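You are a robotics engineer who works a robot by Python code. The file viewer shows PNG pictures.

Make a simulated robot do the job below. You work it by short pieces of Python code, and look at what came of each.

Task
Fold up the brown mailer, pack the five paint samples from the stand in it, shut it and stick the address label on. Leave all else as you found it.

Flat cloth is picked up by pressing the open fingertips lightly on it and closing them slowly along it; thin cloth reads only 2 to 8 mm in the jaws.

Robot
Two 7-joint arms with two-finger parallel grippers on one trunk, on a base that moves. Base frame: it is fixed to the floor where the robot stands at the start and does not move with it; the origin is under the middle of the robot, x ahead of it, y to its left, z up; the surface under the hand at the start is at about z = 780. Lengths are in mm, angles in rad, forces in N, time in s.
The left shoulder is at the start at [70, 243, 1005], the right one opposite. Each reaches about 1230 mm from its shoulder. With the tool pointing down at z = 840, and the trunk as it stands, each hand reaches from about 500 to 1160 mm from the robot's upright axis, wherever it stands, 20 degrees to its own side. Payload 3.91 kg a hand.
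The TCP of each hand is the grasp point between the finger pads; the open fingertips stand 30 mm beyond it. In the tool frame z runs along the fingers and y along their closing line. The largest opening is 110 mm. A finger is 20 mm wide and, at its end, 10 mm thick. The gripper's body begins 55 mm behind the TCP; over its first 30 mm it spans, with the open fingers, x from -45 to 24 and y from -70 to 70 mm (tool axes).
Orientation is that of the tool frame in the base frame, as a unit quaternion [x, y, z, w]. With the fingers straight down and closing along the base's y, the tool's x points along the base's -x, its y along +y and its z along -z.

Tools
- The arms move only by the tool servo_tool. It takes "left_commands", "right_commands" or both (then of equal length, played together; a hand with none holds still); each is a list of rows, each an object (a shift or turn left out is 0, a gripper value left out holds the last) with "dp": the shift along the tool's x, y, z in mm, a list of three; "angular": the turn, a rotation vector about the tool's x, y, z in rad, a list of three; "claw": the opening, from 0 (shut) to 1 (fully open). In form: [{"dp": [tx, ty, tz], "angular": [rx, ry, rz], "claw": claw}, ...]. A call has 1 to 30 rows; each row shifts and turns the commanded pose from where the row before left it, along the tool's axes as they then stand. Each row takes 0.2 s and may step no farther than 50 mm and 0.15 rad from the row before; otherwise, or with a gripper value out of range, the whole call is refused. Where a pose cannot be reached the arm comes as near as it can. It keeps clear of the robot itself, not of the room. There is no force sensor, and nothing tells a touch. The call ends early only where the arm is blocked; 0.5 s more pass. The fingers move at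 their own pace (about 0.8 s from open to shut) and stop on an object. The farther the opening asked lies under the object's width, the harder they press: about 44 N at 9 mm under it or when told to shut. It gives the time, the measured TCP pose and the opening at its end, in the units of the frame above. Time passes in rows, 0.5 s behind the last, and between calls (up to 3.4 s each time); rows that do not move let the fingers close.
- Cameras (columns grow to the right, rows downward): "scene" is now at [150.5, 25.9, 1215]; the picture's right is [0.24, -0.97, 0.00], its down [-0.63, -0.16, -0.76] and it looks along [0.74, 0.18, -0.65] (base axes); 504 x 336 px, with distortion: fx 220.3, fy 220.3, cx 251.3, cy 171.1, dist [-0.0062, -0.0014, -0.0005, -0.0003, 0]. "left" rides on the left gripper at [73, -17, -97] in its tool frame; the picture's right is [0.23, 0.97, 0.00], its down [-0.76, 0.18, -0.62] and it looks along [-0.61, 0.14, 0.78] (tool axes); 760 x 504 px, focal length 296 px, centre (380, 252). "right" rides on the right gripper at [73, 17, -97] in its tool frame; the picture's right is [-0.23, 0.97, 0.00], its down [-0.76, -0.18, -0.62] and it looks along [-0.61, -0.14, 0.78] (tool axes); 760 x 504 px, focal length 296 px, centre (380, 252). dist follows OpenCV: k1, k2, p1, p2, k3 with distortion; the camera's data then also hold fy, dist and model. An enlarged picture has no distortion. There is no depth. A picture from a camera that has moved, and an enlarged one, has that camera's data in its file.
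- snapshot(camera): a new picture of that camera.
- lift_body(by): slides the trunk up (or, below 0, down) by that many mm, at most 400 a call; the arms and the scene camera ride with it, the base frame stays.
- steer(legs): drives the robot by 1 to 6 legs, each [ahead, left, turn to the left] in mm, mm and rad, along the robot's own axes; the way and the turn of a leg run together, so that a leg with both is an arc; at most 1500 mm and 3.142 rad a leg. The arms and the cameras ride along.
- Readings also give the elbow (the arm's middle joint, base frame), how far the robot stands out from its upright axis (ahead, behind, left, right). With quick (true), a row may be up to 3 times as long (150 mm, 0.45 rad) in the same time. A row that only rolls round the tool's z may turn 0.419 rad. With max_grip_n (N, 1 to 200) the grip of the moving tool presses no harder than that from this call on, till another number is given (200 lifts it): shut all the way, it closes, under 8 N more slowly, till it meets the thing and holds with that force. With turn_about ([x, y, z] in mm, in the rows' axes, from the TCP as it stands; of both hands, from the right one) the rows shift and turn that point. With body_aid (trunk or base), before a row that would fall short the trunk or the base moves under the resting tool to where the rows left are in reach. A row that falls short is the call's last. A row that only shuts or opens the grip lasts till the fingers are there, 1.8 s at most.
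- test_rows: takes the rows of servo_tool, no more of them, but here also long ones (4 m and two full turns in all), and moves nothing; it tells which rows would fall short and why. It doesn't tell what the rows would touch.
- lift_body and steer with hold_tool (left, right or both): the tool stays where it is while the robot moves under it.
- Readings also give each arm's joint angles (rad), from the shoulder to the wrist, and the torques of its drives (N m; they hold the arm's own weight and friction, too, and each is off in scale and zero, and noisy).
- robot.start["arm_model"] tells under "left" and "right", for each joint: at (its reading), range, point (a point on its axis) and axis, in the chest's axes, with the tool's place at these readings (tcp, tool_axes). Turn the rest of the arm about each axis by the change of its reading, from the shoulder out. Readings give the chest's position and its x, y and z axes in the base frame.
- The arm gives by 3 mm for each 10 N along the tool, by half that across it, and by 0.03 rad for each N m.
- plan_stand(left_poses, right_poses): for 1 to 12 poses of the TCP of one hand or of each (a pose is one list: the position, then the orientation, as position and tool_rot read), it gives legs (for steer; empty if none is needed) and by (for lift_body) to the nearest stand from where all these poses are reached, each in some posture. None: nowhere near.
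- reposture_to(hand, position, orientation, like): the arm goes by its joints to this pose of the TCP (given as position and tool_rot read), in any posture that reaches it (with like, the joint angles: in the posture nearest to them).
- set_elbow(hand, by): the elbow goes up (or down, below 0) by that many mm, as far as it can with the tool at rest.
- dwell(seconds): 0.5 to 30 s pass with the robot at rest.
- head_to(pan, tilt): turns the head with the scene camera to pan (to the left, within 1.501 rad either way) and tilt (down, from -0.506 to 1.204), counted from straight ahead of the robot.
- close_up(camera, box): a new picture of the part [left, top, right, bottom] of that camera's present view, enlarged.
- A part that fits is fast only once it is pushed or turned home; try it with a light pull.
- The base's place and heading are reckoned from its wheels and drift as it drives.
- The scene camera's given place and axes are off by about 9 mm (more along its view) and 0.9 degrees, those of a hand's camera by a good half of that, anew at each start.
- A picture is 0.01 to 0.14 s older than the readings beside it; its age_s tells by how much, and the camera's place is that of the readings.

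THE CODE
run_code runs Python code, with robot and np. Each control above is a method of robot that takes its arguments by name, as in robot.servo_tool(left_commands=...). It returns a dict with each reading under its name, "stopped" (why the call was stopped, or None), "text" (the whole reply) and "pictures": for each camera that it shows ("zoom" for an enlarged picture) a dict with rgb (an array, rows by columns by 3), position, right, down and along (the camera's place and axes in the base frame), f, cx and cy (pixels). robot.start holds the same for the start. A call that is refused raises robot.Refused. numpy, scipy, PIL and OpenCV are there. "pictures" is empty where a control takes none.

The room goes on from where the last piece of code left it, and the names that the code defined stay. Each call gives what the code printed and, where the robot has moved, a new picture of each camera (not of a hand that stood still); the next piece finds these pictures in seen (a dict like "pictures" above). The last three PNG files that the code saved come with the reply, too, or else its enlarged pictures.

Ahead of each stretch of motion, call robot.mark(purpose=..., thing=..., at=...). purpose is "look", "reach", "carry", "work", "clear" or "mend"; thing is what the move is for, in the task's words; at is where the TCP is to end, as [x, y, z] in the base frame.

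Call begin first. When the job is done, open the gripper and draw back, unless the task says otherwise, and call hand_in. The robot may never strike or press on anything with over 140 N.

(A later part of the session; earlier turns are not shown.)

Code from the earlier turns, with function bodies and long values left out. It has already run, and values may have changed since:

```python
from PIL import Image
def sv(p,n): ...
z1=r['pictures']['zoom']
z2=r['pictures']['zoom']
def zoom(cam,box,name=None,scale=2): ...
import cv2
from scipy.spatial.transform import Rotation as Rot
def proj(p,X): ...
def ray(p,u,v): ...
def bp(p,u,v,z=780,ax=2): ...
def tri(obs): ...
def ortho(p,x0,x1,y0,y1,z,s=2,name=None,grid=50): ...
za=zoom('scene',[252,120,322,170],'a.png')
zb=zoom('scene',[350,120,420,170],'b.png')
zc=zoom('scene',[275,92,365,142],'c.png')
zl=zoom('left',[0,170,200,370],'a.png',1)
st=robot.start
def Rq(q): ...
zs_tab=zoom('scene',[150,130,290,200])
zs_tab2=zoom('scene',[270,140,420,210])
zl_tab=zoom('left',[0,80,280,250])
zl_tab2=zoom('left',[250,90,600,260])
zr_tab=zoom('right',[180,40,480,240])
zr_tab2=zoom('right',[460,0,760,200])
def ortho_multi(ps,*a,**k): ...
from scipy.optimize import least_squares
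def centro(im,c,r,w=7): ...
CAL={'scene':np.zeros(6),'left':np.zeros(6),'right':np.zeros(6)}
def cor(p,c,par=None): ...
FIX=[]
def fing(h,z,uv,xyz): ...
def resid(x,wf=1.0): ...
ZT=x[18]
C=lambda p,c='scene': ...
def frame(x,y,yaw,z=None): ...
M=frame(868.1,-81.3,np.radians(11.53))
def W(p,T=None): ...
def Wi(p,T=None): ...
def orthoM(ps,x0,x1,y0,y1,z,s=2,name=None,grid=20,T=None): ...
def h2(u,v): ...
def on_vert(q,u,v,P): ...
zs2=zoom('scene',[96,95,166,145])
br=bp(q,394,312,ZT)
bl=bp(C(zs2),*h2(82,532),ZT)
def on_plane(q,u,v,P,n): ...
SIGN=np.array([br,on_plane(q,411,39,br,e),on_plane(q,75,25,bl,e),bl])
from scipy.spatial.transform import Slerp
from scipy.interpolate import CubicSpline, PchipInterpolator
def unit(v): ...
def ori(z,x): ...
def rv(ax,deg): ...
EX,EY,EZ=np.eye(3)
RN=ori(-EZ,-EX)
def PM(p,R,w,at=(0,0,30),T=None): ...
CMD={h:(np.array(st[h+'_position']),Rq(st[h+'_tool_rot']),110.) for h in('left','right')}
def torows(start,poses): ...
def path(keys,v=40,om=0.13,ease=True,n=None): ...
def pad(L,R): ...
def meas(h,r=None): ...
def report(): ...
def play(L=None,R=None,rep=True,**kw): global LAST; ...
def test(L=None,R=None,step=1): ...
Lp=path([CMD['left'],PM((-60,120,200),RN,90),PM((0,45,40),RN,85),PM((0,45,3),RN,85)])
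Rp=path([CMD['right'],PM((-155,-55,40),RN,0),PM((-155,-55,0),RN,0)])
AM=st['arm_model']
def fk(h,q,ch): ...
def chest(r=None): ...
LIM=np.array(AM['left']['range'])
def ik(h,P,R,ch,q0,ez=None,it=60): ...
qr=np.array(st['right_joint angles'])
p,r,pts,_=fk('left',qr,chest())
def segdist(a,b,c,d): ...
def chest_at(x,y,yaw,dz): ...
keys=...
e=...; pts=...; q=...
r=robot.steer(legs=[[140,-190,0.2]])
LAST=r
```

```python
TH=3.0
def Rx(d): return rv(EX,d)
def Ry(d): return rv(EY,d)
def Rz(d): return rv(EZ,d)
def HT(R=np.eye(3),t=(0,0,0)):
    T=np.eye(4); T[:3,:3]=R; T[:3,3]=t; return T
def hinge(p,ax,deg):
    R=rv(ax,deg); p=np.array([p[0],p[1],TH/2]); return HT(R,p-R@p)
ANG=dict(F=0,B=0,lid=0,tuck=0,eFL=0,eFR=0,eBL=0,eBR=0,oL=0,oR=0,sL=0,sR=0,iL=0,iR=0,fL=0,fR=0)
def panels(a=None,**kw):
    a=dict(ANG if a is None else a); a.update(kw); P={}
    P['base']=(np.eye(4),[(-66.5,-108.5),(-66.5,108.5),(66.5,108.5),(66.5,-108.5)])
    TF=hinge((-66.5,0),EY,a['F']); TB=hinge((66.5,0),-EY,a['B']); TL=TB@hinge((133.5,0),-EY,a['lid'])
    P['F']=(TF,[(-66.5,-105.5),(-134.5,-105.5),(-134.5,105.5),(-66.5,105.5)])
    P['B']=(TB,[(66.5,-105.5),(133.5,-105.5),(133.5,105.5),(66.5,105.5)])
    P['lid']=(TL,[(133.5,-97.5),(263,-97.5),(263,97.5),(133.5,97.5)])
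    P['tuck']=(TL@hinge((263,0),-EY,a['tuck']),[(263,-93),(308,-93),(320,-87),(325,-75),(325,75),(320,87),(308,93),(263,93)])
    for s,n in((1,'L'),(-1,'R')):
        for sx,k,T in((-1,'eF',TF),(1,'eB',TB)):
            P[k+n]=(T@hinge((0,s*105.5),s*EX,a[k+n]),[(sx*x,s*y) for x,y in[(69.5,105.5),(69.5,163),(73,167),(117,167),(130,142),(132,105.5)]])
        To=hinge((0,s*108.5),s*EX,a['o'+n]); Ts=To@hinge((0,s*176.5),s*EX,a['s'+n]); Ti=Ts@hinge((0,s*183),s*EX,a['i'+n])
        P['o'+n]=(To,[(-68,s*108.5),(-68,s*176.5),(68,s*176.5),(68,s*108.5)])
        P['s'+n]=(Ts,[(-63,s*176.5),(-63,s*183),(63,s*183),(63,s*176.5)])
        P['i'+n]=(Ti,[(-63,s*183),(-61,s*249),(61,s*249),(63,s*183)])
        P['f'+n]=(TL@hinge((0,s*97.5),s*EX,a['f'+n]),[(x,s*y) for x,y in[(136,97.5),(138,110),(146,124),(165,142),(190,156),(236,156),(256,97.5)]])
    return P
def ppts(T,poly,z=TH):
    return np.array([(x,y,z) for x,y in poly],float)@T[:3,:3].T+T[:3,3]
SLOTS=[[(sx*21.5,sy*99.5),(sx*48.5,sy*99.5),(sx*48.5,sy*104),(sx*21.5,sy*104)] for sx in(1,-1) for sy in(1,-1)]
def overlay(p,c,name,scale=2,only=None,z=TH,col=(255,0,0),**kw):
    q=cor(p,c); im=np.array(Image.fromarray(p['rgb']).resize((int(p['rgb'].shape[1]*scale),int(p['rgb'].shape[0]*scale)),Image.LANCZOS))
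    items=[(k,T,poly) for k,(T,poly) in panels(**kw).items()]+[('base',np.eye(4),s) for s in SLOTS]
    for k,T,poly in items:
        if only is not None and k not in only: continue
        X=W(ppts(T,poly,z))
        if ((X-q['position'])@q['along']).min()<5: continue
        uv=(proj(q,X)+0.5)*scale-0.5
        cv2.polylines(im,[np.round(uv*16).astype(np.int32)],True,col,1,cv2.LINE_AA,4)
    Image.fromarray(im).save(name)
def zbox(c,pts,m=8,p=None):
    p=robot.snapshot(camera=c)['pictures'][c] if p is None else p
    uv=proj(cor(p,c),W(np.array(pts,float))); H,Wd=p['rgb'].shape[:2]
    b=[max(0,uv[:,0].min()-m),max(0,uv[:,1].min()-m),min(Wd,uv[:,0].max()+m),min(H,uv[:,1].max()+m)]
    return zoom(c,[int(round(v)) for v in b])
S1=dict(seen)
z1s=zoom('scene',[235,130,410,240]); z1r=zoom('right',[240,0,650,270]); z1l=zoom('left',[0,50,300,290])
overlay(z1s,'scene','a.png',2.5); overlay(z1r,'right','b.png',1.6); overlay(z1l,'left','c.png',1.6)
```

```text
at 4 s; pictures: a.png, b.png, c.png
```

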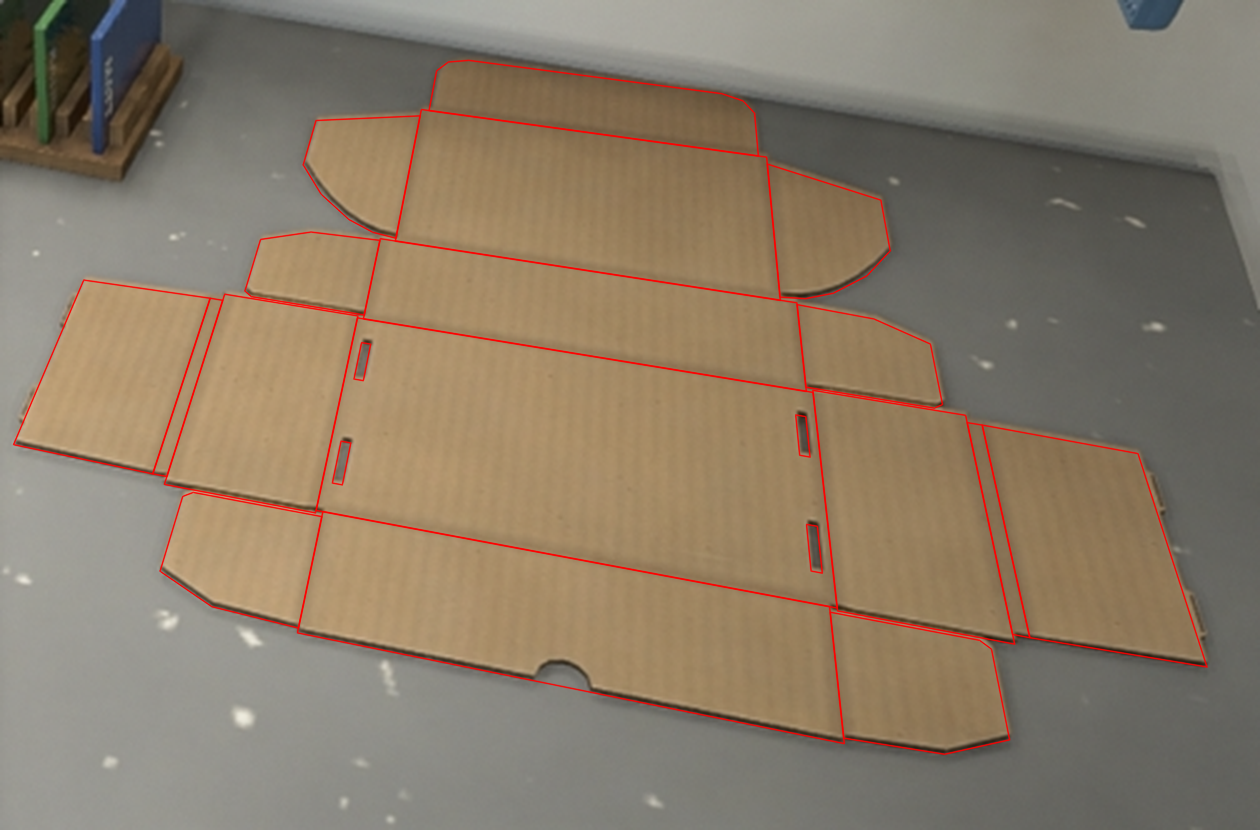

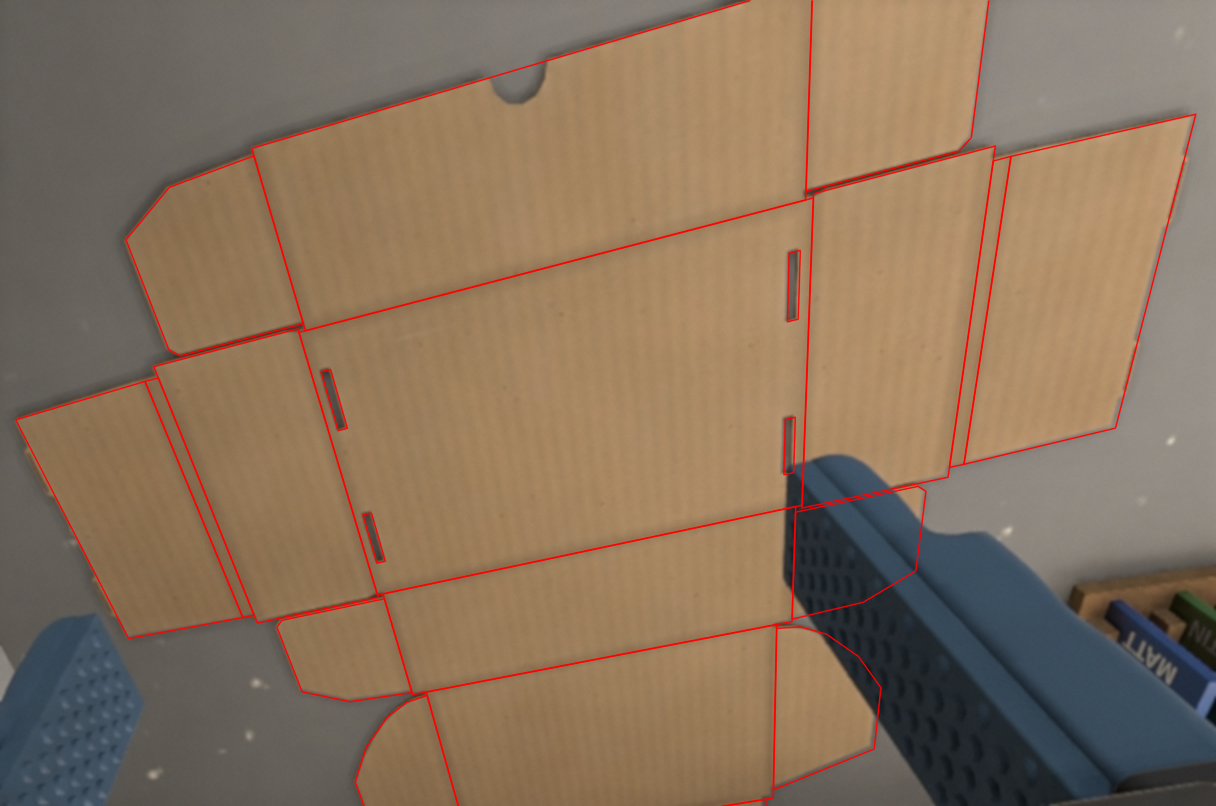

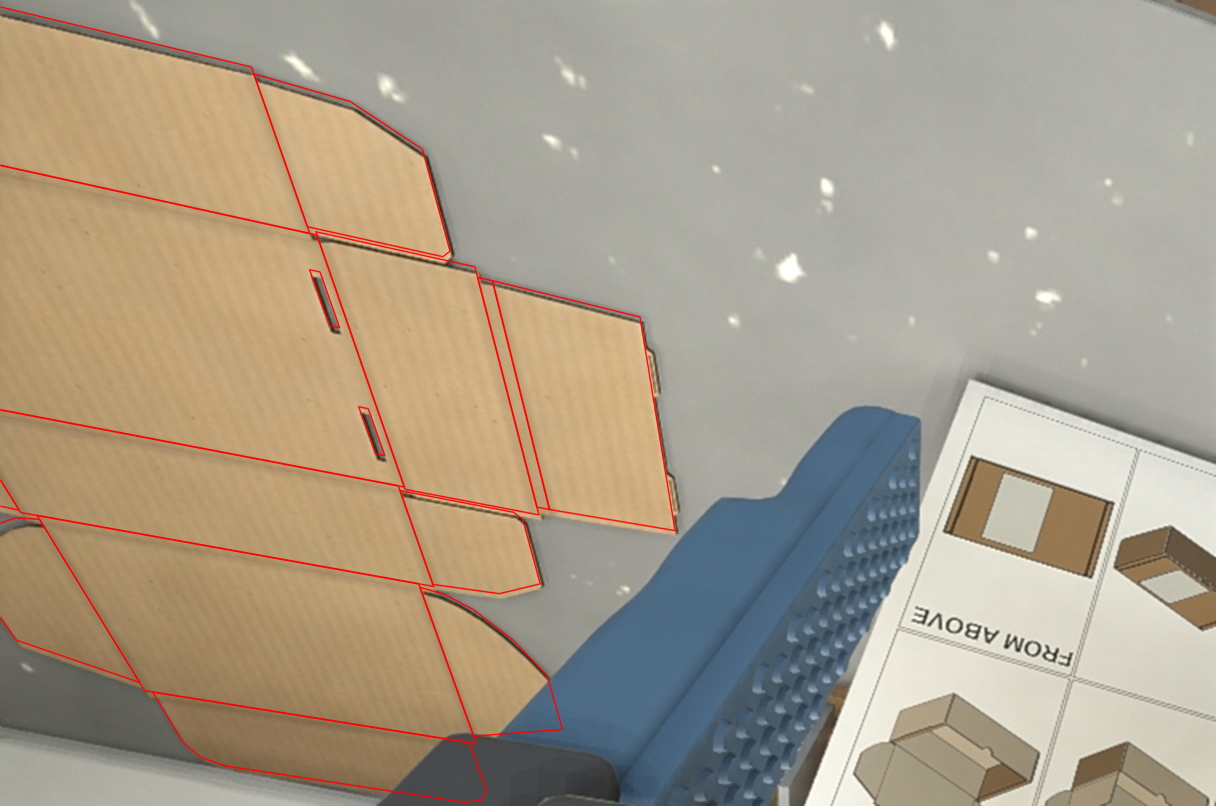

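```python
def sync(h):
    P,R,w=meas(h); CMD[h]=(P,R,CMD[h][2])
sync('left'); sync('right')
ch=chest(); tgt=PM((-30,130,200),RN,110)
q0=np.array(LAST['left_joint angles'])
for like in([1.6,0.5,-1.8,1.7,1.55,-1.3,1.3],[1.6,0.5,-1.8,1.7,-1.55,1.3,-1.9]):
    q,e,pts=ik('left',tgt[0],tgt[1],ch,like,ez=1180); print(q.round(2),e,pts[3].round())
    for t in np.linspace(0,1,9):
        p,r,pts,_=fk('left',q0+t*(q-q0),ch)
        print('  ',round(t,2),p.round(),r[:,2].round(2),'elb',pts[3].round(),round(min(min(segdist(pts[3],pts[5],SIGN[i],SIGN[i+1]),segdist(p+r[:,2]*30,pts[5],SIGN[i],SIGN[i+1])) for i in(0,1))))
```

```text
[ 1.74  0.68 -1.59  1.97  1.72 -1.6   1.3 ] 5.683549503895705e-07 [ 551.  466. 1180.]
   0.0 [ 544.  397. 1173.] [ 0.  0. -1.] elb [  86.  581. 1279.] 341
   0.12 [ 551.  424. 1127.] [ 0.05 -0.13 -0.99] elb [  80.  602. 1196.] 319
   0.25 [ 580.  421. 1079.] [ 0.07 -0.25 -0.96] elb [ 108.  614. 1120.] 277
   0.38 [ 625.  388. 1039.] [ 0.07 -0.35 -0.94] elb [ 165.  617. 1060.] 210
   0.5 [ 677.  331. 1014.] [ 0.04 -0.39 -0.92] elb [ 242.  610. 1026.] 142
   0.62 [ 727.  257. 1003.] [ 0.   -0.39 -0.92] elb [ 330.  591. 1022.] 116
   0.75 [ 767.  175. 1002.] [-0.03 -0.32 -0.95] elb [ 417.  562. 1048.] 157
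   0.88 [ 794.   99. 1005.] [-0.04 -0.19 -0.98] elb [ 494.  520. 1103.] 217
   1.0 [ 813.   40. 1008.] [-0. -0. -1.] elb [ 551.  466. 1180.] 248
[ 1.74  0.68 -1.59  1.97 -1.42  1.59 -1.85] 5.655529068720794e-07 [ 551.  466. 1180.]
   0.0 [ 544.  397. 1173.] [ 0.  0. -1.] elb [  86.  581. 1279.] 341
   0.12 [ 644.  463. 1155.] [ 0.54  0.07 -0.84] elb [  80.  602. 1196.] 223
   0.25 [ 735.  486. 1177.] [ 0.89  0.09 -0.45] elb [ 108.  614. 1120.] 160
   0.38 [ 801.  440. 1218.] [ 1.   -0.07  0.01] elb [ 165.  617. 1060.] 182
   0.5 [ 830.  324. 1247.] [ 0.85 -0.43  0.31] elb [ 242.  610. 1026.] 209
   0.62 [ 821.  173. 1229.] [ 0.49 -0.83  0.27] elb [ 330.  591. 1022.] 198
   0.75 [ 792.   49. 1153.] [ 0.1  -0.98 -0.16] elb [ 417.  562. 1048.] 192
   0.88 [ 782.    4. 1054.] [-0.1  -0.68 -0.72] elb [ 494.  520. 1103.] 217
   1.0 [ 813.   40. 1008.] [-0. -0. -1.] elb [ 551.  466. 1180.] 248
at 4 s; pictures: none, as the robot has not moved
```

```python
robot.mark(purpose='reach',thing='brown mailer',at=tgt[0].round().tolist())
r=robot.reposture_to(hand='left',position=tgt[0].tolist(),orientation=Rot.from_matrix(tgt[1]).as_quat().tolist(),like=[1.7,0.68,-1.55,1.97,1.7,-1.6,1.3]); print(r['text']); LAST=r
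CMD['left']=tgt; report()
```

```text
t: 10.8
left_position: [812.5, 39.8, 1007.9]
left_tool_rot: [-0.102, 0.995, -0.001, 0.0]
left_width: 110.2
left_joint angles: [1.691, 0.679, -1.515, 1.99, 1.702, -1.649, 1.323]
left_joint torques: [64.7, 0.36, 10.77, -0.57, -0.19, 0.12, 0.14]
left_elbow: [550.7, 470.2, 1157.4]
right_position: [801.5, -144.6, 1098.7]
right_tool_rot: [-0.099, 0.995, -0.001, 0.0]
right_width: 110.2
right_joint angles: [1.503, 0.649, -1.091, 2.056, -1.415, 1.983, -1.717]
right_joint torques: [28.69, 4.05, 14.24, 4.62, -0.68, 0.31, -0.66]
right_elbow: [779.6, -601.1, 1092.0]
trunk travel left (down, up): [-551.0, 389.0]
robot x, y, heading: [161.1, -171.6, 0.199]
stands out: [735.0, 270.0, 633.0, 636.0]
chest position: [170.7, -171.3, 1103.0]
chest axes: [[0.9802, 0.1977, -0.01], [-0.1977, 0.9803, 0.0], [0.0098, 0.002, 0.9999]]
head pan, tilt: [0.246, 0.7]
left tipM [-30.3 129.7 200.1] err(M) [-0.3 -0.2  0.1] rot [-0.1  0.   0.2] w 110.2 elbow [ 551.  470. 1157.] q [ 1.69  0.68 -1.52  1.99  1.7  -1.65  1.32]
right tipM [-77.9 -48.8 290.9] err(M) [-0.5 -0.2  0.4] rot [-0.  -0.1  0.1] w 110.2 elbow [ 780. -601. 1092.] q [ 1.5   0.65 -1.09  2.06 -1.42  1.98 -1.72]
at 11 s; pictures: scene, left
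```

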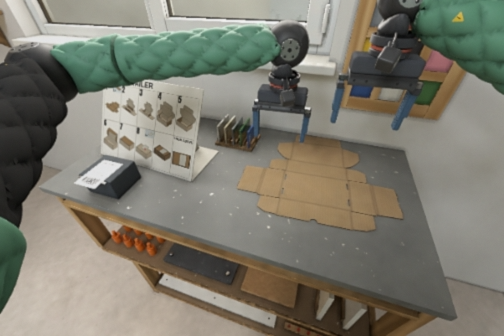

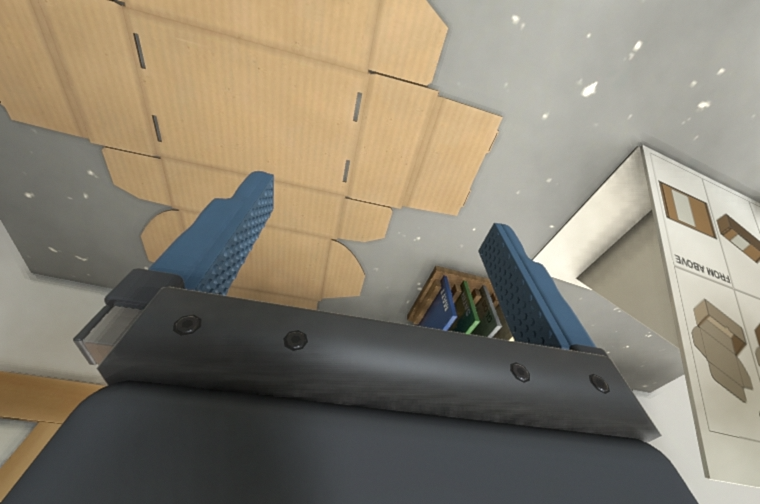

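```python
def rod(Hp,o,L,th,phi,cam='trail',s=0.0,dr=0.0,w=0,yaw=0):
    "closed fingers as a rod; its leading tip corner on the panel's lower edge corner (s mm past it, dr radial shift)"
    o=np.array(o,float); t=np.radians(th); f=np.radians(phi)
    rad=np.cos(t)*o+np.sin(t)*EZ; und=np.sin(t)*o-np.cos(t)*EZ
    c=np.array([Hp[0],Hp[1],TH/2])+(L+dr)*rad+TH/2*und
    wv=np.sin(f)*o+np.cos(f)*EZ; nf=-np.cos(f)*o+np.sin(f)*EZ
    R=ori(-wv,-nf if cam=='trail' else nf)
    return PM(c-s*wv,R,w,at=(-10 if cam=='trail' else 10,0,30))
HF=(-66.5,-60)
hold=PM((0,45,3),RN,84)
Lp=path([CMD['left'],PM((-5,55,70),RN,84),PM((0,45,12),RN,84)])
Rp=path([CMD['right'],PM((-150,-60,80),RN,0),PM((-152,-60,8),RN,0)])
test(Lp,Rp)
fold=[rod(HF,-EX,68,t,0) for t in(0,15,30,45)]+[rod(HF,-EX,52,t,p) for t,p in((45,45),(70,35),(95,35),(120,35))]
test([Lp[len(Lp)//2],Lp[-1]]+[hold]*len(fold),[Rp[len(Rp)//2],Rp[-1]]+fold);
```

```text
n 9 step 1 every row is in reach
n 10 step 1 every row is in reach
at 11 s; pictures: scene
```

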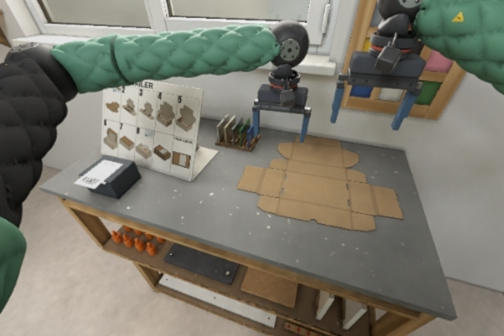

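```python
for d in(0,60,100,120,140,170):
    print(d,end=' '); test([PM((0,45,12),RN,84)],[PM((0,45-d,12),RN,0)])
for d in(60,100,120,140):
    print('x',d,end=' '); test([PM((0,45,12),RN,84)],[PM((-d,45,12),RN,0)])
```

```text
0 n 1 step 1 left hand would fall short: row 1 (row 1: the arm would meet the other arm; short by 115.0 mm and 0.0 rad; another posture of the arm reaches the last pose; with body_aid the robot looks for a place from which the rows are in reach)
right hand would fall short: row 1 (row 1: the arm would meet the other arm; short by 120.0 mm and 0.0 rad; the last pose is in reach with the trunk moved by 100.0 mm; with body_aid the robot looks for a place from which the rows are in reach)
60 n 1 step 1 left hand would fall short: row 1 (row 1: the arm would meet the other arm; short by 48.0 mm and 0.0 rad; another posture of the arm reaches the last pose; with body_aid the robot looks for a place from which the rows are in reach)
right hand would fall short: row 1 (row 1: the arm would meet the other arm; short by 74.0 mm and 0.0 rad; another posture of the arm reaches the last pose; with body_aid the robot looks for a place from which the rows are in reach)
100 n 1 step 1 every row is in reach
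120 n 1 step 1 every row is in reach
140 n 1 step 1 every row is in reach
170 n 1 step 1 every row is in reach
x 60 n 1 step 1 left hand would fall short: row 1 (row 1: the arm would meet the other arm; short by 96.0 mm and 0.0 rad; another posture of the arm reaches the last pose; with body_aid the robot looks for a place from which the rows are in reach)
right hand would fall short: row 1 (row 1: the arm would meet the other arm; short by 75.0 mm and 0.0 rad; the last pose is in reach with the trunk moved by 100.0 mm; with body_aid the robot looks for a place from which the rows are in reach)
x 100 n 1 step 1 right hand would fall short: row 1 (row 1: the arm would meet the other arm; short by 23.0 mm and 0.0 rad; another posture of the arm reaches the last pose; with body_aid the robot looks for a place from which the rows are in reach)
x 120 n 1 step 1 every row is in reach
x 140 n 1 step 1 every row is in reach
at 11 s; pictures: scene
```

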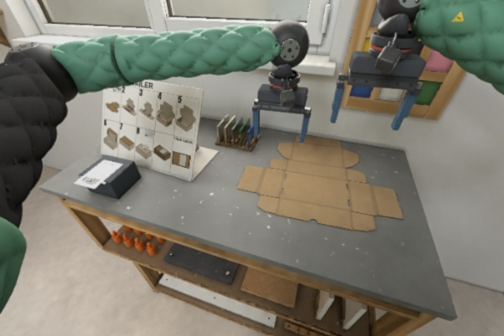

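```python
def gboxes(h,w):
    sy=17 if h=='right' else -17; a=w/2
    return {'f+':((-10,a,5),(10,a+10,30)),'f-':((-10,-a-10,5),(10,-a,30)),'g+':((-10,a,-55),(10,a+14.5,5)),'g-':((-10,-a-14.5,-55),(10,-a,5)),
      'rail':((-24,-max(55,a+15),-75),(24,max(55,a+15),-55)),'body':((-28,-55,-102),(28,55,-75)),'fl':((-45,-40,-140),(40,40,-80)),'wr':((-50,-50,-240),(50,50,-140)),'cam':((58,sy-16,-135),(102,sy+16,-90))}
def boxpts(lo,hi,d=6):
    g=[np.linspace(l,u,max(2,int((u-l)/d)+1)) for l,u in zip(lo,hi)]; P=np.stack(np.meshgrid(*g,indexing='ij'),-1).reshape(-1,3)
    return P[((P==lo)|(P==hi)).any(1)]
def sdbox(P,lo,hi):
    lo=np.array(lo,float); hi=np.array(hi,float); d=np.abs(P-(lo+hi)/2)-(hi-lo)/2
    return np.linalg.norm(np.maximum(d,0),axis=1)+np.minimum(d.max(1),0)
def gdist(h,pose,PW,skip=()):
    P=(PW-pose[0])@pose[1]; return min((round(float(sdbox(P,*b).min()),1),k) for k,b in gboxes(h,pose[2]).items() if k not in skip)
def gpts(h,pose,skip=(),d=6):
    return np.vstack([boxpts(*b,d) for k,b in gboxes(h,pose[2]).items() if k not in skip])@pose[1].T+pose[0]
def hh(L,R): return gdist('left',L,gpts('right',R))
_pp={}
def polypts(k,poly,d=3):
    if k not in _pp:
        a=np.array(poly,float); lo=a.min(0); hi=a.max(0)
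        g=np.stack(np.meshgrid(np.arange(lo[0],hi[0],d),np.arange(lo[1],hi[1],d)),-1).reshape(-1,2)
        g=np.array([p for p in g if cv2.pointPolygonTest(a.astype(np.float32),(float(p[0]),float(p[1])),False)>=0])
        e=np.vstack([np.linspace(a[i],a[i-1],int(np.linalg.norm(a[i]-a[i-1])/1.5)+2) for i in range(len(a))]); g=np.vstack([g,e])
        _pp[k]=np.vstack([np.c_[g,np.zeros(len(g))],np.c_[g,np.full(len(g),TH)]])
    return _pp[k]
def clear(h,pose,lim=12,**kw):
    out={}
    for k,(T,poly) in panels(**kw).items():
        d=gdist(h,pose,W(polypts(k,poly)@T[:3,:3].T+T[:3,3]))
        if d[0]<lim: out[k]=d
    zt=gpts(h,pose,d=200)[:,2].min()-ZT
    if zt<lim: out['table']=round(float(zt),1)
    return out
print([hh(hold,f) for f in fold]); print(min(hh(a,b) for a,b in zip(*pad(Lp,Rp)[:2])))
robot.mark(purpose='reach',thing='brown mailer',at=Rp[-1][0].round().tolist())
play(Lp,Rp);
```

```text
[(22.1, 'cam'), (21.1, 'cam'), (18.1, 'cam'), (17.0, 'cam'), (57.4, 'cam'), (27.0, 'cam'), (17.0, 'cam'), (17.0, 'cam')]
(22.0, 'cam')
left tipM [ 0.7 44.5 11.1] err(M) [ 0.7 -0.5 -0.9] rot [ 0.1 -0.   0.2] w 83.9 elbow [ 610.  401. 1067.] q [ 1.5   0.51 -1.65  1.86  1.47 -1.48  1.36]
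right tipM [-154.9  -61.3    9.8] err(M) [-2.9 -1.3  1.8] rot [0.  0.1 0.3] w 0.0 elbow [ 732. -676. 1011.] q [ 1.34  0.8  -1.51  2.28 -1.78  1.59 -1.68]
at 14 s; pictures: scene, right, left
```

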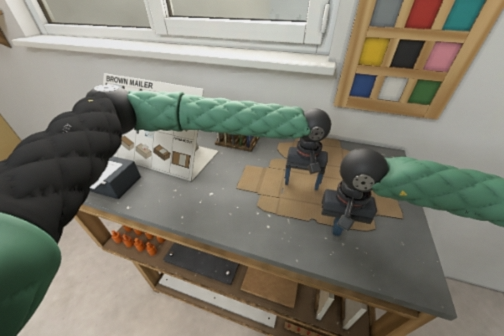

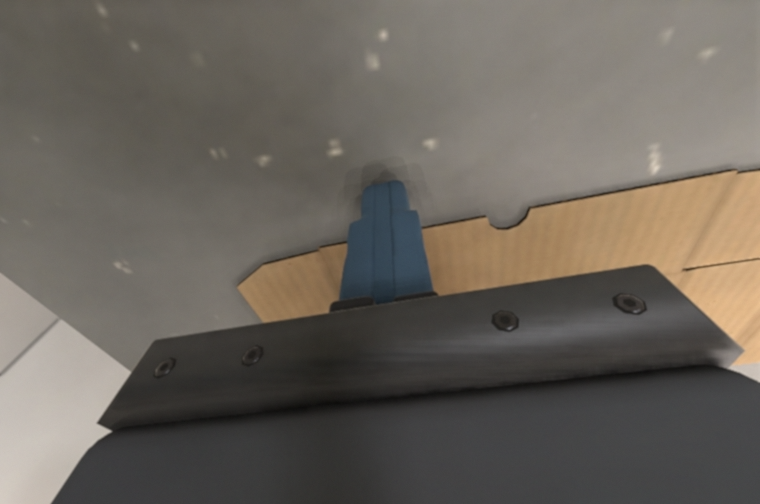

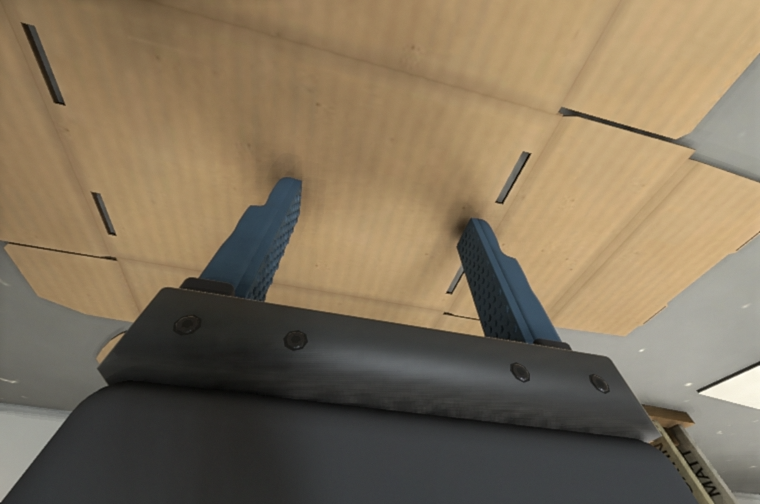

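```python
S2=dict(seen); R2=LAST
z2r=zoom('right',[220,110,580,340]); z2l=zoom('left',[0,0,760,400]); z2s=zoom('scene',[270,160,390,250])
overlay(z2r,'right','a.png',1.6); overlay(S2['left'],'left','b.png',1.6); overlay(z2s,'scene','c.png',2)
print(LAST['text'])
print(robot.snapshot(camera='right')['text'])
```

```text
t: 13.6
left_position: [859.9, -37.6, 818.9]
left_tool_rot: [-0.102, 0.995, 0.001, 0.0]
left_width: 83.9
left_joint angles: [1.503, 0.508, -1.653, 1.855, 1.473, -1.477, 1.36]
left_joint torques: [71.86, 1.09, 10.57, 3.28, -0.18, 0.26, 0.21]
left_elbow: [609.8, 401.1, 1067.2]
right_position: [728.6, -172.3, 817.6]
right_tool_rot: [-0.103, 0.995, 0.0, -0.001]
right_width: 0.0
right_joint angles: [1.335, 0.796, -1.513, 2.276, -1.775, 1.592, -1.676]
right_joint torques: [23.86, 8.21, 13.87, 8.36, -0.52, 0.42, -0.75]
right_elbow: [732.4, -675.6, 1011.1]
left joints allow a turn about the tool's z of: [4.189, -1.571]
right joints allow a turn about the tool's z of: [4.712, -1.222]
trunk travel left (down, up): [-551.0, 389.0]
robot x, y, heading: [161.1, -171.6, 0.199]
stands out: [764.0, 270.0, 549.0, 685.0]
chest position: [171.0, -172.4, 1101.3]
chest axes: [[0.9802, 0.1977, -0.0099], [-0.1977, 0.9803, 0.001], [0.0099, 0.0009, 1.0]]
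head pan, tilt: [0.246, 0.7]
taken
at 14 s; pictures: a.png, b.png, c.png
```

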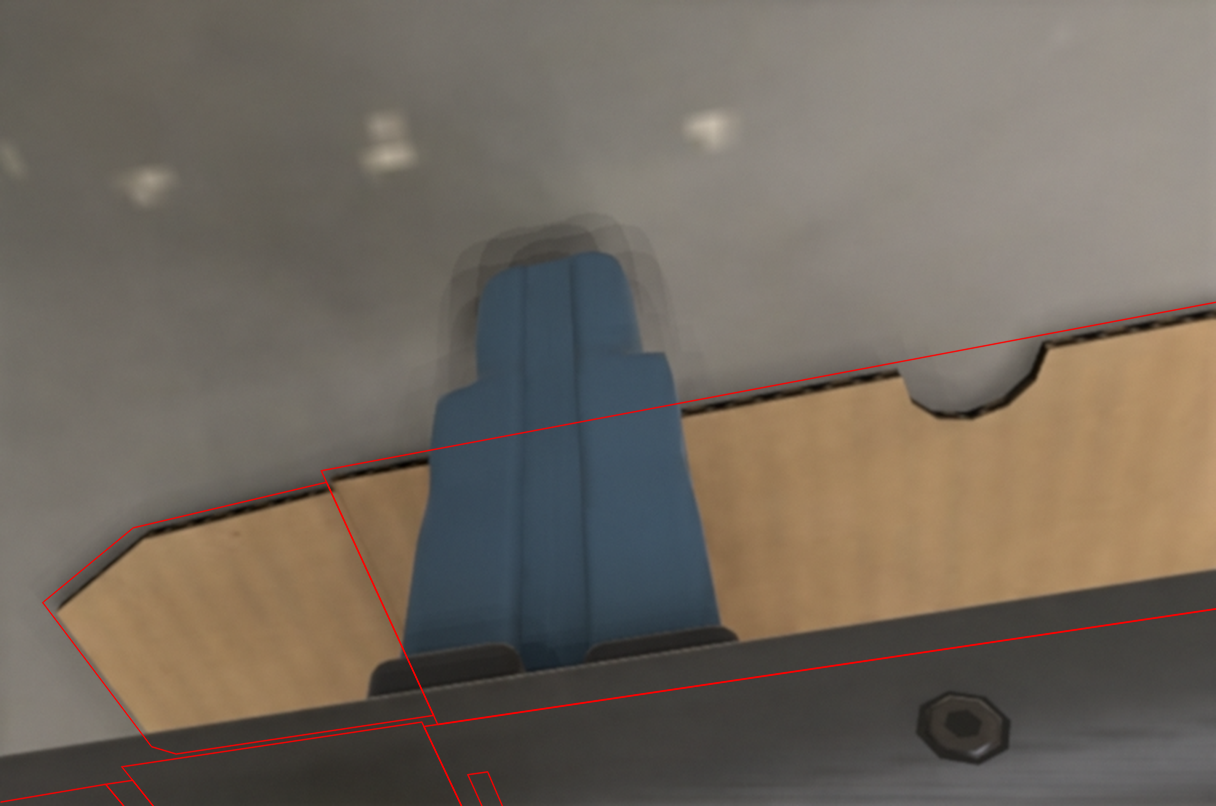

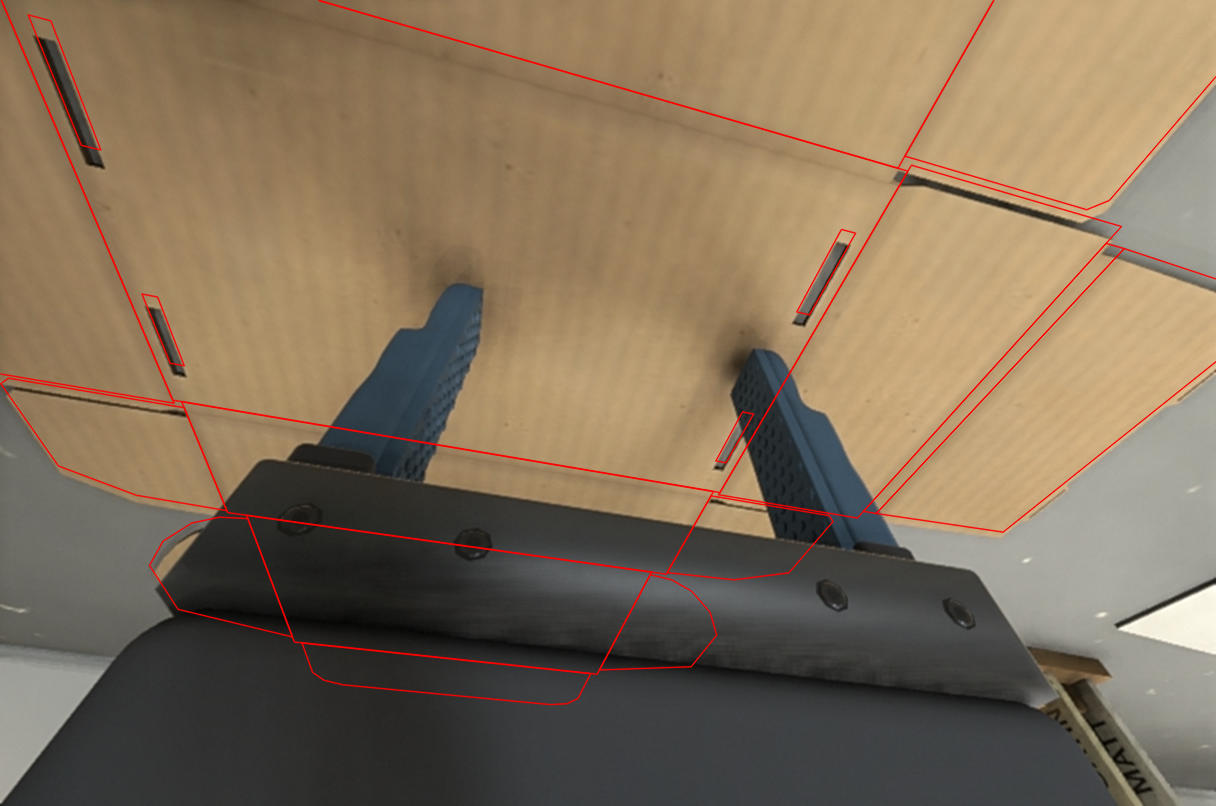

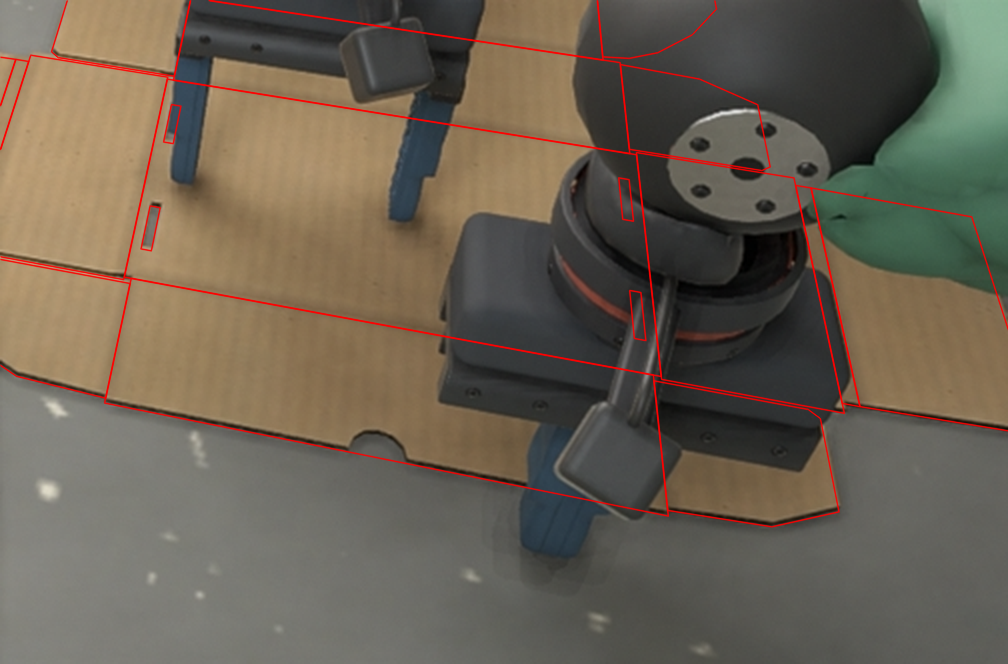

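```python
from scipy import ndimage as ndi
def spots(p,c,s=2.0):
    q=cor(p,c); xs=np.arange(520,1240,1/s); ys=np.arange(-440,560,1/s)
    Xg,Yg=np.meshgrid(xs,ys,indexing='ij'); P=np.stack([Xg,Yg,np.full_like(Xg,ZT)],-1)
    dep=(P-q['position'])@q['along']; uv=proj(q,P).astype(np.float32); H,Wd=p['rgb'].shape[:2]
    dist=np.linalg.norm(P-q['position'],axis=-1); gs=dep/p['f']*dist/(q['position'][2]-ZT)
    ok=(uv[...,0]>2)&(uv[...,0]<Wd-3)&(uv[...,1]>2)&(uv[...,1]<H-3)&(dep>10)&(gs<2.2)
    uv[~ok]=0
    im=cv2.remap(np.ascontiguousarray(p['rgb']),uv[...,0],uv[...,1],cv2.INTER_LINEAR).astype(np.float32)
    g=cv2.GaussianBlur(im.mean(2),(0,0),1.2); bg=cv2.medianBlur(g.astype(np.uint8),41).astype(np.float32)
    sat=(im.max(2)-im.min(2))/(im.max(2)+1); bad=(~ok)|(cv2.GaussianBlur(sat,(0,0),2)>0.22)|(g<0.8*bg)
    bad=ndi.binary_dilation(bad,iterations=10)
    d=cv2.GaussianBlur((g-bg)/(bg+1),(0,0),2.0); mx=(d==ndi.maximum_filter(d,25))&(d>0.09)&~bad
    out=[]
    for r,c_ in zip(*np.nonzero(mx)):
        w=14
        if min(r,c_)<w or r+w>=d.shape[0] or c_+w>=d.shape[1]: continue
        sub=d[r-w:r+w+1,c_-w:c_+w+1]; lab,_=ndi.label(sub>0.45*d[r,c_]); m=lab==lab[w,w]
        if m[0].any() or m[-1].any() or m[:,0].any() or m[:,-1].any(): continue
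        wt=(sub-0.45*d[r,c_])*m; yy,xx=np.mgrid[-w:w+1,-w:w+1]
        X=np.array([xs[0]+(r+(wt*yy).sum()/wt.sum())/s,ys[0]+(c_+(wt*xx).sum()/wt.sum())/s,ZT]); u,v=proj(q,X)
        out.append((X[:2],u,v,gs[r,c_]))
    return out
z2r2=zoom('right',[60,0,420,240]); z2r3=zoom('right',[400,0,760,240]); z2s2=zoom('scene',[200,200,320,280]); z2s3=zoom('scene',[330,215,450,300])
VIEWS=[] # (cam, pose id, epoch, picture, spots)
def addv(c,pid,ep,ps):
    for p in ps: VIEWS.append((c,pid,ep,p,spots(p,c)))
addv('scene','s0',0,[zs_tab,zs_tab2,z2,za,zb,zc]); addv('left','l0',0,[zl_tab,zl_tab2,zl]); addv('right','r0',0,[zr_tab,zr_tab2])
addv('scene','s1',1,[z1s]); addv('right','r1',1,[z1r,S1['right']]); addv('left','l1',1,[z1l,S1['left']])
addv('scene','s2',1,[z2s,z2s2,z2s3]); addv('right','r2',1,[z2r,z2r2,z2r3]); addv('left','l2',1,[S2['left']])
print([(v[1],len(v[4])) for v in VIEWS])
def runBA(show=True):
    global BA
    cl=[]; ob=[]
    for vi,(c,pid,ep,p,sp) in enumerate(VIEWS):
        for X,u,v,gs in sp:
            j=[k for k,Y in enumerate(cl) if np.linalg.norm(Y-X)<5.5]
            if j: j=j[0]
            else: cl.append(X); j=len(cl)-1
            ob.append((vi,j,u,v,gs))
    keep=[j for j in range(len(cl)) if len({VIEWS[o[0]][1] for o in ob if o[1]==j})>1]
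    ob=[(vi,keep.index(j),u,v,gs) for vi,j,u,v,gs in ob if j in keep]; XY0=np.array([cl[j] for j in keep])
    pids=sorted({v[1] for v in VIEWS}); npid=len(pids); OB=np.array(ob)
    def res(x):
        par={'scene':x[0:6],'left':x[6:12],'right':x[12:18]}; zt=x[18]; dr=x[19:22]; nz=x[22:22+6*npid].reshape(-1,6); XY=x[22+6*npid:].reshape(-1,2); r=[]
        for vi,(c,pid,ep,p,sp) in enumerate(VIEWS):
            o=OB[OB[:,0]==vi]
            if not len(o): continue
            q=cor(p,c,par[c]+nz[pids.index(pid)]); X=XY[o[:,1].astype(int)]
            if ep==0: X=X+dr[:2]+dr[2]*np.c_[-(X[:,1]+80),X[:,0]-868]
            X=np.c_[X,np.full(len(X),zt)]; dep=(X-q['position'])@q['along']
            r.append(((proj(q,X)-o[:,2:4])*(dep/p['f']/(0.2+0.15*o[:,4]))[:,None]).ravel())
        for c,p,u,v,X in FIX:
            q=cor(p,c,par[c]+nz[pids.index(c[0]+'0')]*0.5); r.append((proj(q,X)-[u,v])/p['f']*150/1.0)
        r+=[par['scene'][:3]/[6,6,20],par['scene'][3:]/0.009]
        for c in('left','right'): r+=[par[c][:3]/[3,3,5],par[c][3:]/0.005]
        r+=[(nz/[.4,.4,.4,.0017,.0017,.0017]).ravel(),dr/[4,4,.006],[(zt-780)/8]]
        return np.concatenate(r)
    x0=np.r_[CAL['scene'],CAL['left'],CAL['right'],ZT,np.zeros(3+6*npid),XY0.ravel()]
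    s=least_squares(res,x0,loss='soft_l1',x_scale='jac',max_nfev=30); x=s.x; sd=np.sqrt(np.diag(np.linalg.pinv(s.jac.T@s.jac)))
    np.set_printoptions(suppress=True,linewidth=160)
    print(len(ob),'obs',len(keep),'pts cost',s.cost,'ZT',x[18].round(2),sd[18].round(2),'drift',x[19:22].round(4)); print(x[:18].reshape(3,6).round(4)); print(sd[:18].reshape(3,6).round(4))
    BA=dict(x=x,pids=pids,nz=x[22:22+6*npid].reshape(-1,6),XY=x[22+6*npid:].reshape(-1,2)); print(pids); print(BA['nz'].round(4))
runBA()
```

```text
[('s0', 19), ('s0', 16), ('s0', 17), ('s0', 5), ('s0', 4), ('s0', 2), ('l0', 15), ('l0', 9), ('l0', 13), ('r0', 13), ('r0', 10), ('s1', 11), ('r1', 6), ('r1', 11), ('l1', 19), ('l1', 27), ('s2', 10), ('s2', 13), ('s2', 13), ('r2', 3), ('r2', 6), ('r2', 3), ('l2', 3)]
221 obs 47 pts cost 31.951280493758894 ZT 778.21 0.96 drift [-1.7288 -0.0437  0.0013]
[[ 5.1798  0.3331 26.0153 -0.0054 -0.0086 -0.0063]
 [-1.4807 -3.0415 -3.4951 -0.0027 -0.0044 -0.0069]
 [-1.8091  1.5992  2.4103 -0.0112  0.0009  0.0007]]
[[1.2393 0.8481 1.0489 0.0014 0.0021 0.0015]
 [0.5689 0.6071 1.0395 0.002  0.0016 0.0019]
 [0.5508 0.6299 1.0205 0.0029 0.0019 0.0017]]
['l0', 'l1', 'l2', 'r0', 'r1', 'r2', 's0', 's1', 's2']
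[[ 0.0002  0.1382 -0.1407 -0.0005 -0.0001 -0.0013]
 [ 0.0123 -0.0701  0.1106 -0.0003 -0.0001  0.0014]
 [ 0.0053 -0.1109  0.0284  0.0005 -0.0001 -0.0005]
 [ 0.0002 -0.3685  0.4308  0.001  -0.0007  0.    ]
 [ 0.042   0.3373  0.0242 -0.0025  0.0023  0.0009]
 [-0.068   0.0593 -0.5465 -0.     -0.0007 -0.0007]
 [ 0.0592 -0.0361 -0.0188  0.0002  0.0004  0.0001]
 [-0.0855  0.018  -0.0272 -0.0002 -0.0003 -0.0002]
 [ 0.0428  0.0195  0.0527 -0.0002 -0.0004 -0.0001]]
at 14 s; pictures: 066_zoom.png, 067_zoom.png, 068_zoom.png
```

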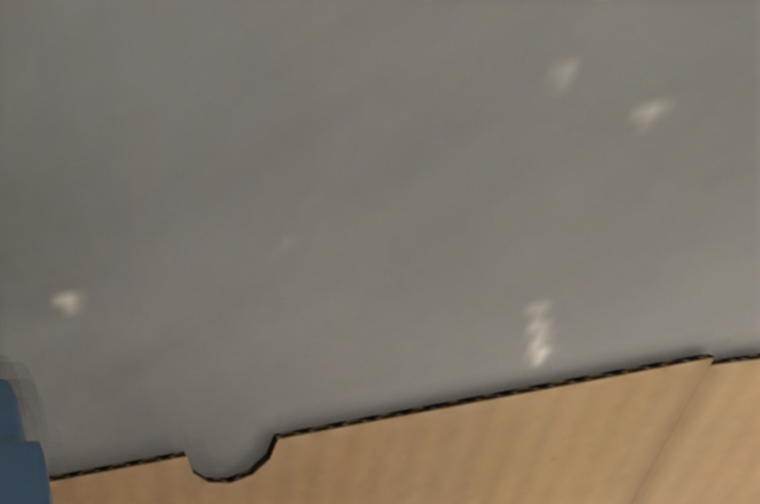

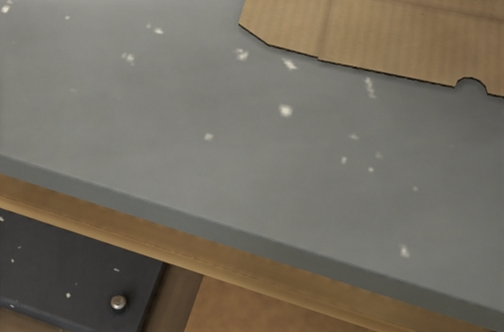

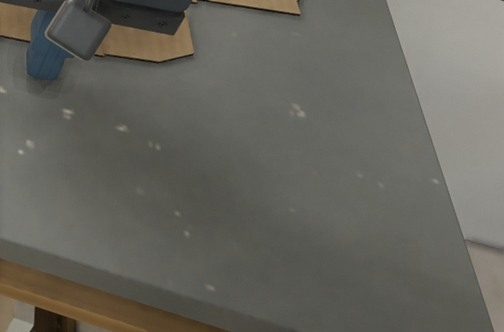

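```python
def applyBA():
    global ZT
    x=BA['x']; CAL['scene']=x[0:6].copy(); CAL['left']=x[6:12].copy(); CAL['right']=x[12:18].copy(); ZT=x[18]
applyBA(); M=frame(870.0,-81.0,np.radians(11.5))
sync('right')
Lp=path([CMD['left'],PM((0,45,3-4.5),RN,84)],v=6)
Rp=path([CMD['right'],PM((-149,-60,-1.5),RN,0)],v=6)
robot.mark(purpose='reach',thing='brown mailer',at=Rp[-1][0].round().tolist())
r=play(Lp,Rp); print(r['left_joint torques'],r['right_joint torques'])
```

```text
left tipM [-0.7 44.3  4.2] err(M) [-0.8 -0.7  5.7] rot [-0.  -0.1  0.2] w 83.9 elbow [ 614.  402. 1062.] q [ 1.49  0.5  -1.66  1.84  1.46 -1.47  1.35]
right tipM [-149.8  -59.5    1.8] err(M) [-0.9  0.5  3.3] rot [-0.  -0.1 -0.2] w 0.0 elbow [ 731. -672. 1003.] q [ 1.32  0.79 -1.52  2.26 -1.79  1.58 -1.68]
[56.73, 0.83, 7.04, 0.21, -0.58, 0.64, 0.07] [23.23, 6.53, 12.09, 5.1, -2.51, -0.33, -0.76]
at 15 s; pictures: scene, right, left
```

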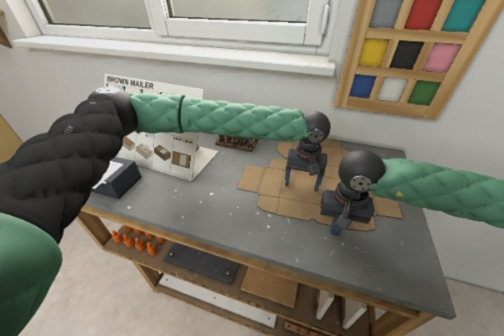

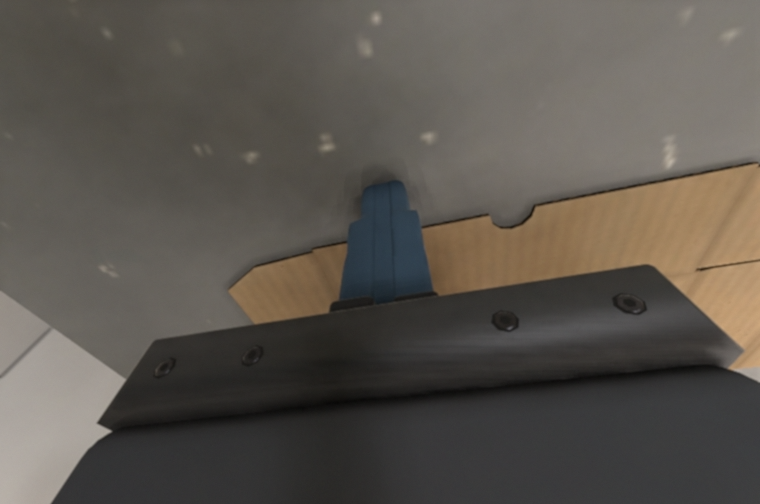

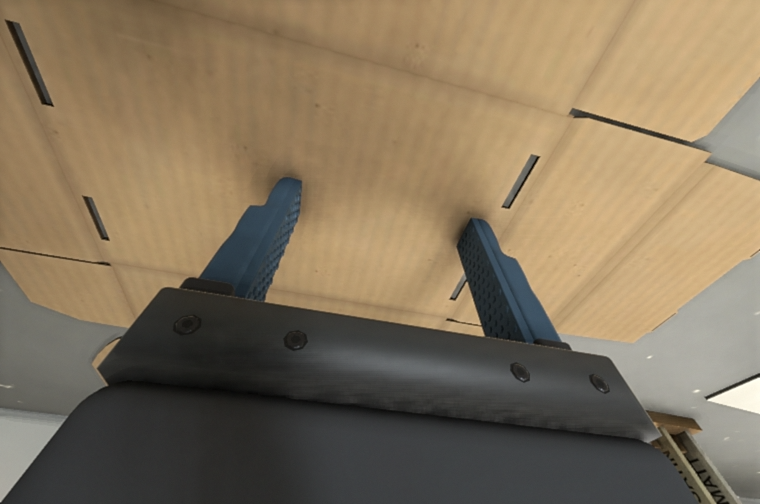

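```python
S3=dict(seen); R3=LAST
z3r=zoom('right',[220,110,580,340]); z3r2=zoom('right',[60,0,420,240]); z3r3=zoom('right',[400,0,760,240]); z3s=zoom('scene',[270,160,390,250])
z3l1=zoom('left',[0,0,300,300]); z3l2=zoom('left',[440,80,760,350])
ZT=780.0
addv('right','r3',1,[z3r,z3r2,z3r3]); addv('left','l3',1,[z3l2,S3['left']])
import inspect
src_patch=True
def runBA(zsig=0.25):
    global BA
    cl=[]; ob=[]
    for vi,(c,pid,ep,p,sp) in enumerate(VIEWS):
        for X,u,v,gs in sp:
            X=bp(cor(p,c),u,v,ZT)[:2]
            j=[k for k,Y in enumerate(cl) if np.linalg.norm(Y-X)<6.5]
            if j: j=j[0]
            else: cl.append(X); j=len(cl)-1
            ob.append((vi,j,u,v,gs))
    keep=[j for j in range(len(cl)) if len({VIEWS[o[0]][1] for o in ob if o[1]==j})>1]
    ob=[(vi,keep.index(j),u,v,gs) for vi,j,u,v,gs in ob if j in keep]; XY0=np.array([cl[j] for j in keep])
    pids=sorted({v[1] for v in VIEWS}); npid=len(pids); OB=np.array(ob)
    def res(x):
        par={'scene':x[0:6],'left':x[6:12],'right':x[12:18]}; zt=x[18]; dr=x[19:22]; nz=x[22:22+6*npid].reshape(-1,6); XY=x[22+6*npid:].reshape(-1,2); r=[]
        for vi,(c,pid,ep,p,sp) in enumerate(VIEWS):
            o=OB[OB[:,0]==vi]
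            if not len(o): continue
            q=cor(p,c,par[c]+nz[pids.index(pid)]); X=XY[o[:,1].astype(int)]
            if ep==0: X=X+dr[:2]+dr[2]*np.c_[-(X[:,1]+80),X[:,0]-868]
            X=np.c_[X,np.full(len(X),zt)]; dep=(X-q['position'])@q['along']
            r.append(((proj(q,X)-o[:,2:4])*(dep/p['f']/(0.15+0.1*o[:,4]))[:,None]).ravel())
        for c,p,u,v,X in FIX:
            q=cor(p,c,par[c]+nz[pids.index(c[0]+'0')]*0.5); r.append((proj(q,X)-[u,v])/p['f']*150/1.0)
        r+=[par['scene'][:3]/[6,6,20],par['scene'][3:]/0.009]
        for c in('left','right'): r+=[par[c][:3]/[3,3,5],par[c][3:]/0.005]
        r+=[(nz/[.4,.4,.4,.0017,.0017,.0017]).ravel(),dr/[4,4,.006],[(zt-780)/zsig]]
        return np.concatenate(r)
    x0=np.r_[CAL['scene'],CAL['left'],CAL['right'],ZT,np.zeros(3+6*npid),XY0.ravel()]
    s=least_squares(res,x0,loss='soft_l1',x_scale='jac',max_nfev=30); x=s.x
    print(len(ob),'obs',len(keep),'pts cost',s.cost,'ZT',x[18].round(2),'drift',x[19:22].round(4)); print(x[:18].reshape(3,6).round(4))
    BA=dict(x=x,pids=pids,nz=x[22:22+6*npid].reshape(-1,6),XY=x[22+6*npid:].reshape(-1,2))
runBA(); applyBA(); ZT=780.0; M=frame(870.0,-81.0,np.radians(11.5))
orthoM([cor(z3r,'right'),cor(S3['right'],'right')],-160,-90,-180,140,2.7,4,name='a.png',grid=10)
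orthoM([cor(z3l1,'left'),cor(z3l2,'left'),cor(S3['left'],'left')],-80,80,-130,190,2.7,4,name='b.png',grid=10)
orthoM([C(z1s)],-160,340,-270,270,2.7,2.5,name='c.png');
```

```text
235 obs 49 pts cost 57.22638339766894 ZT 779.88 drift [-1.755   0.1196  0.0014]
[[ 4.8493 -0.35   24.7197 -0.0054 -0.0084 -0.0061]
 [-1.3813 -2.7124 -5.0082 -0.0028 -0.0043 -0.0067]
 [-1.9573  2.2052  0.9112 -0.0108  0.0011  0.001 ]]
at 15 s; pictures: a.png, b.png, c.png
```

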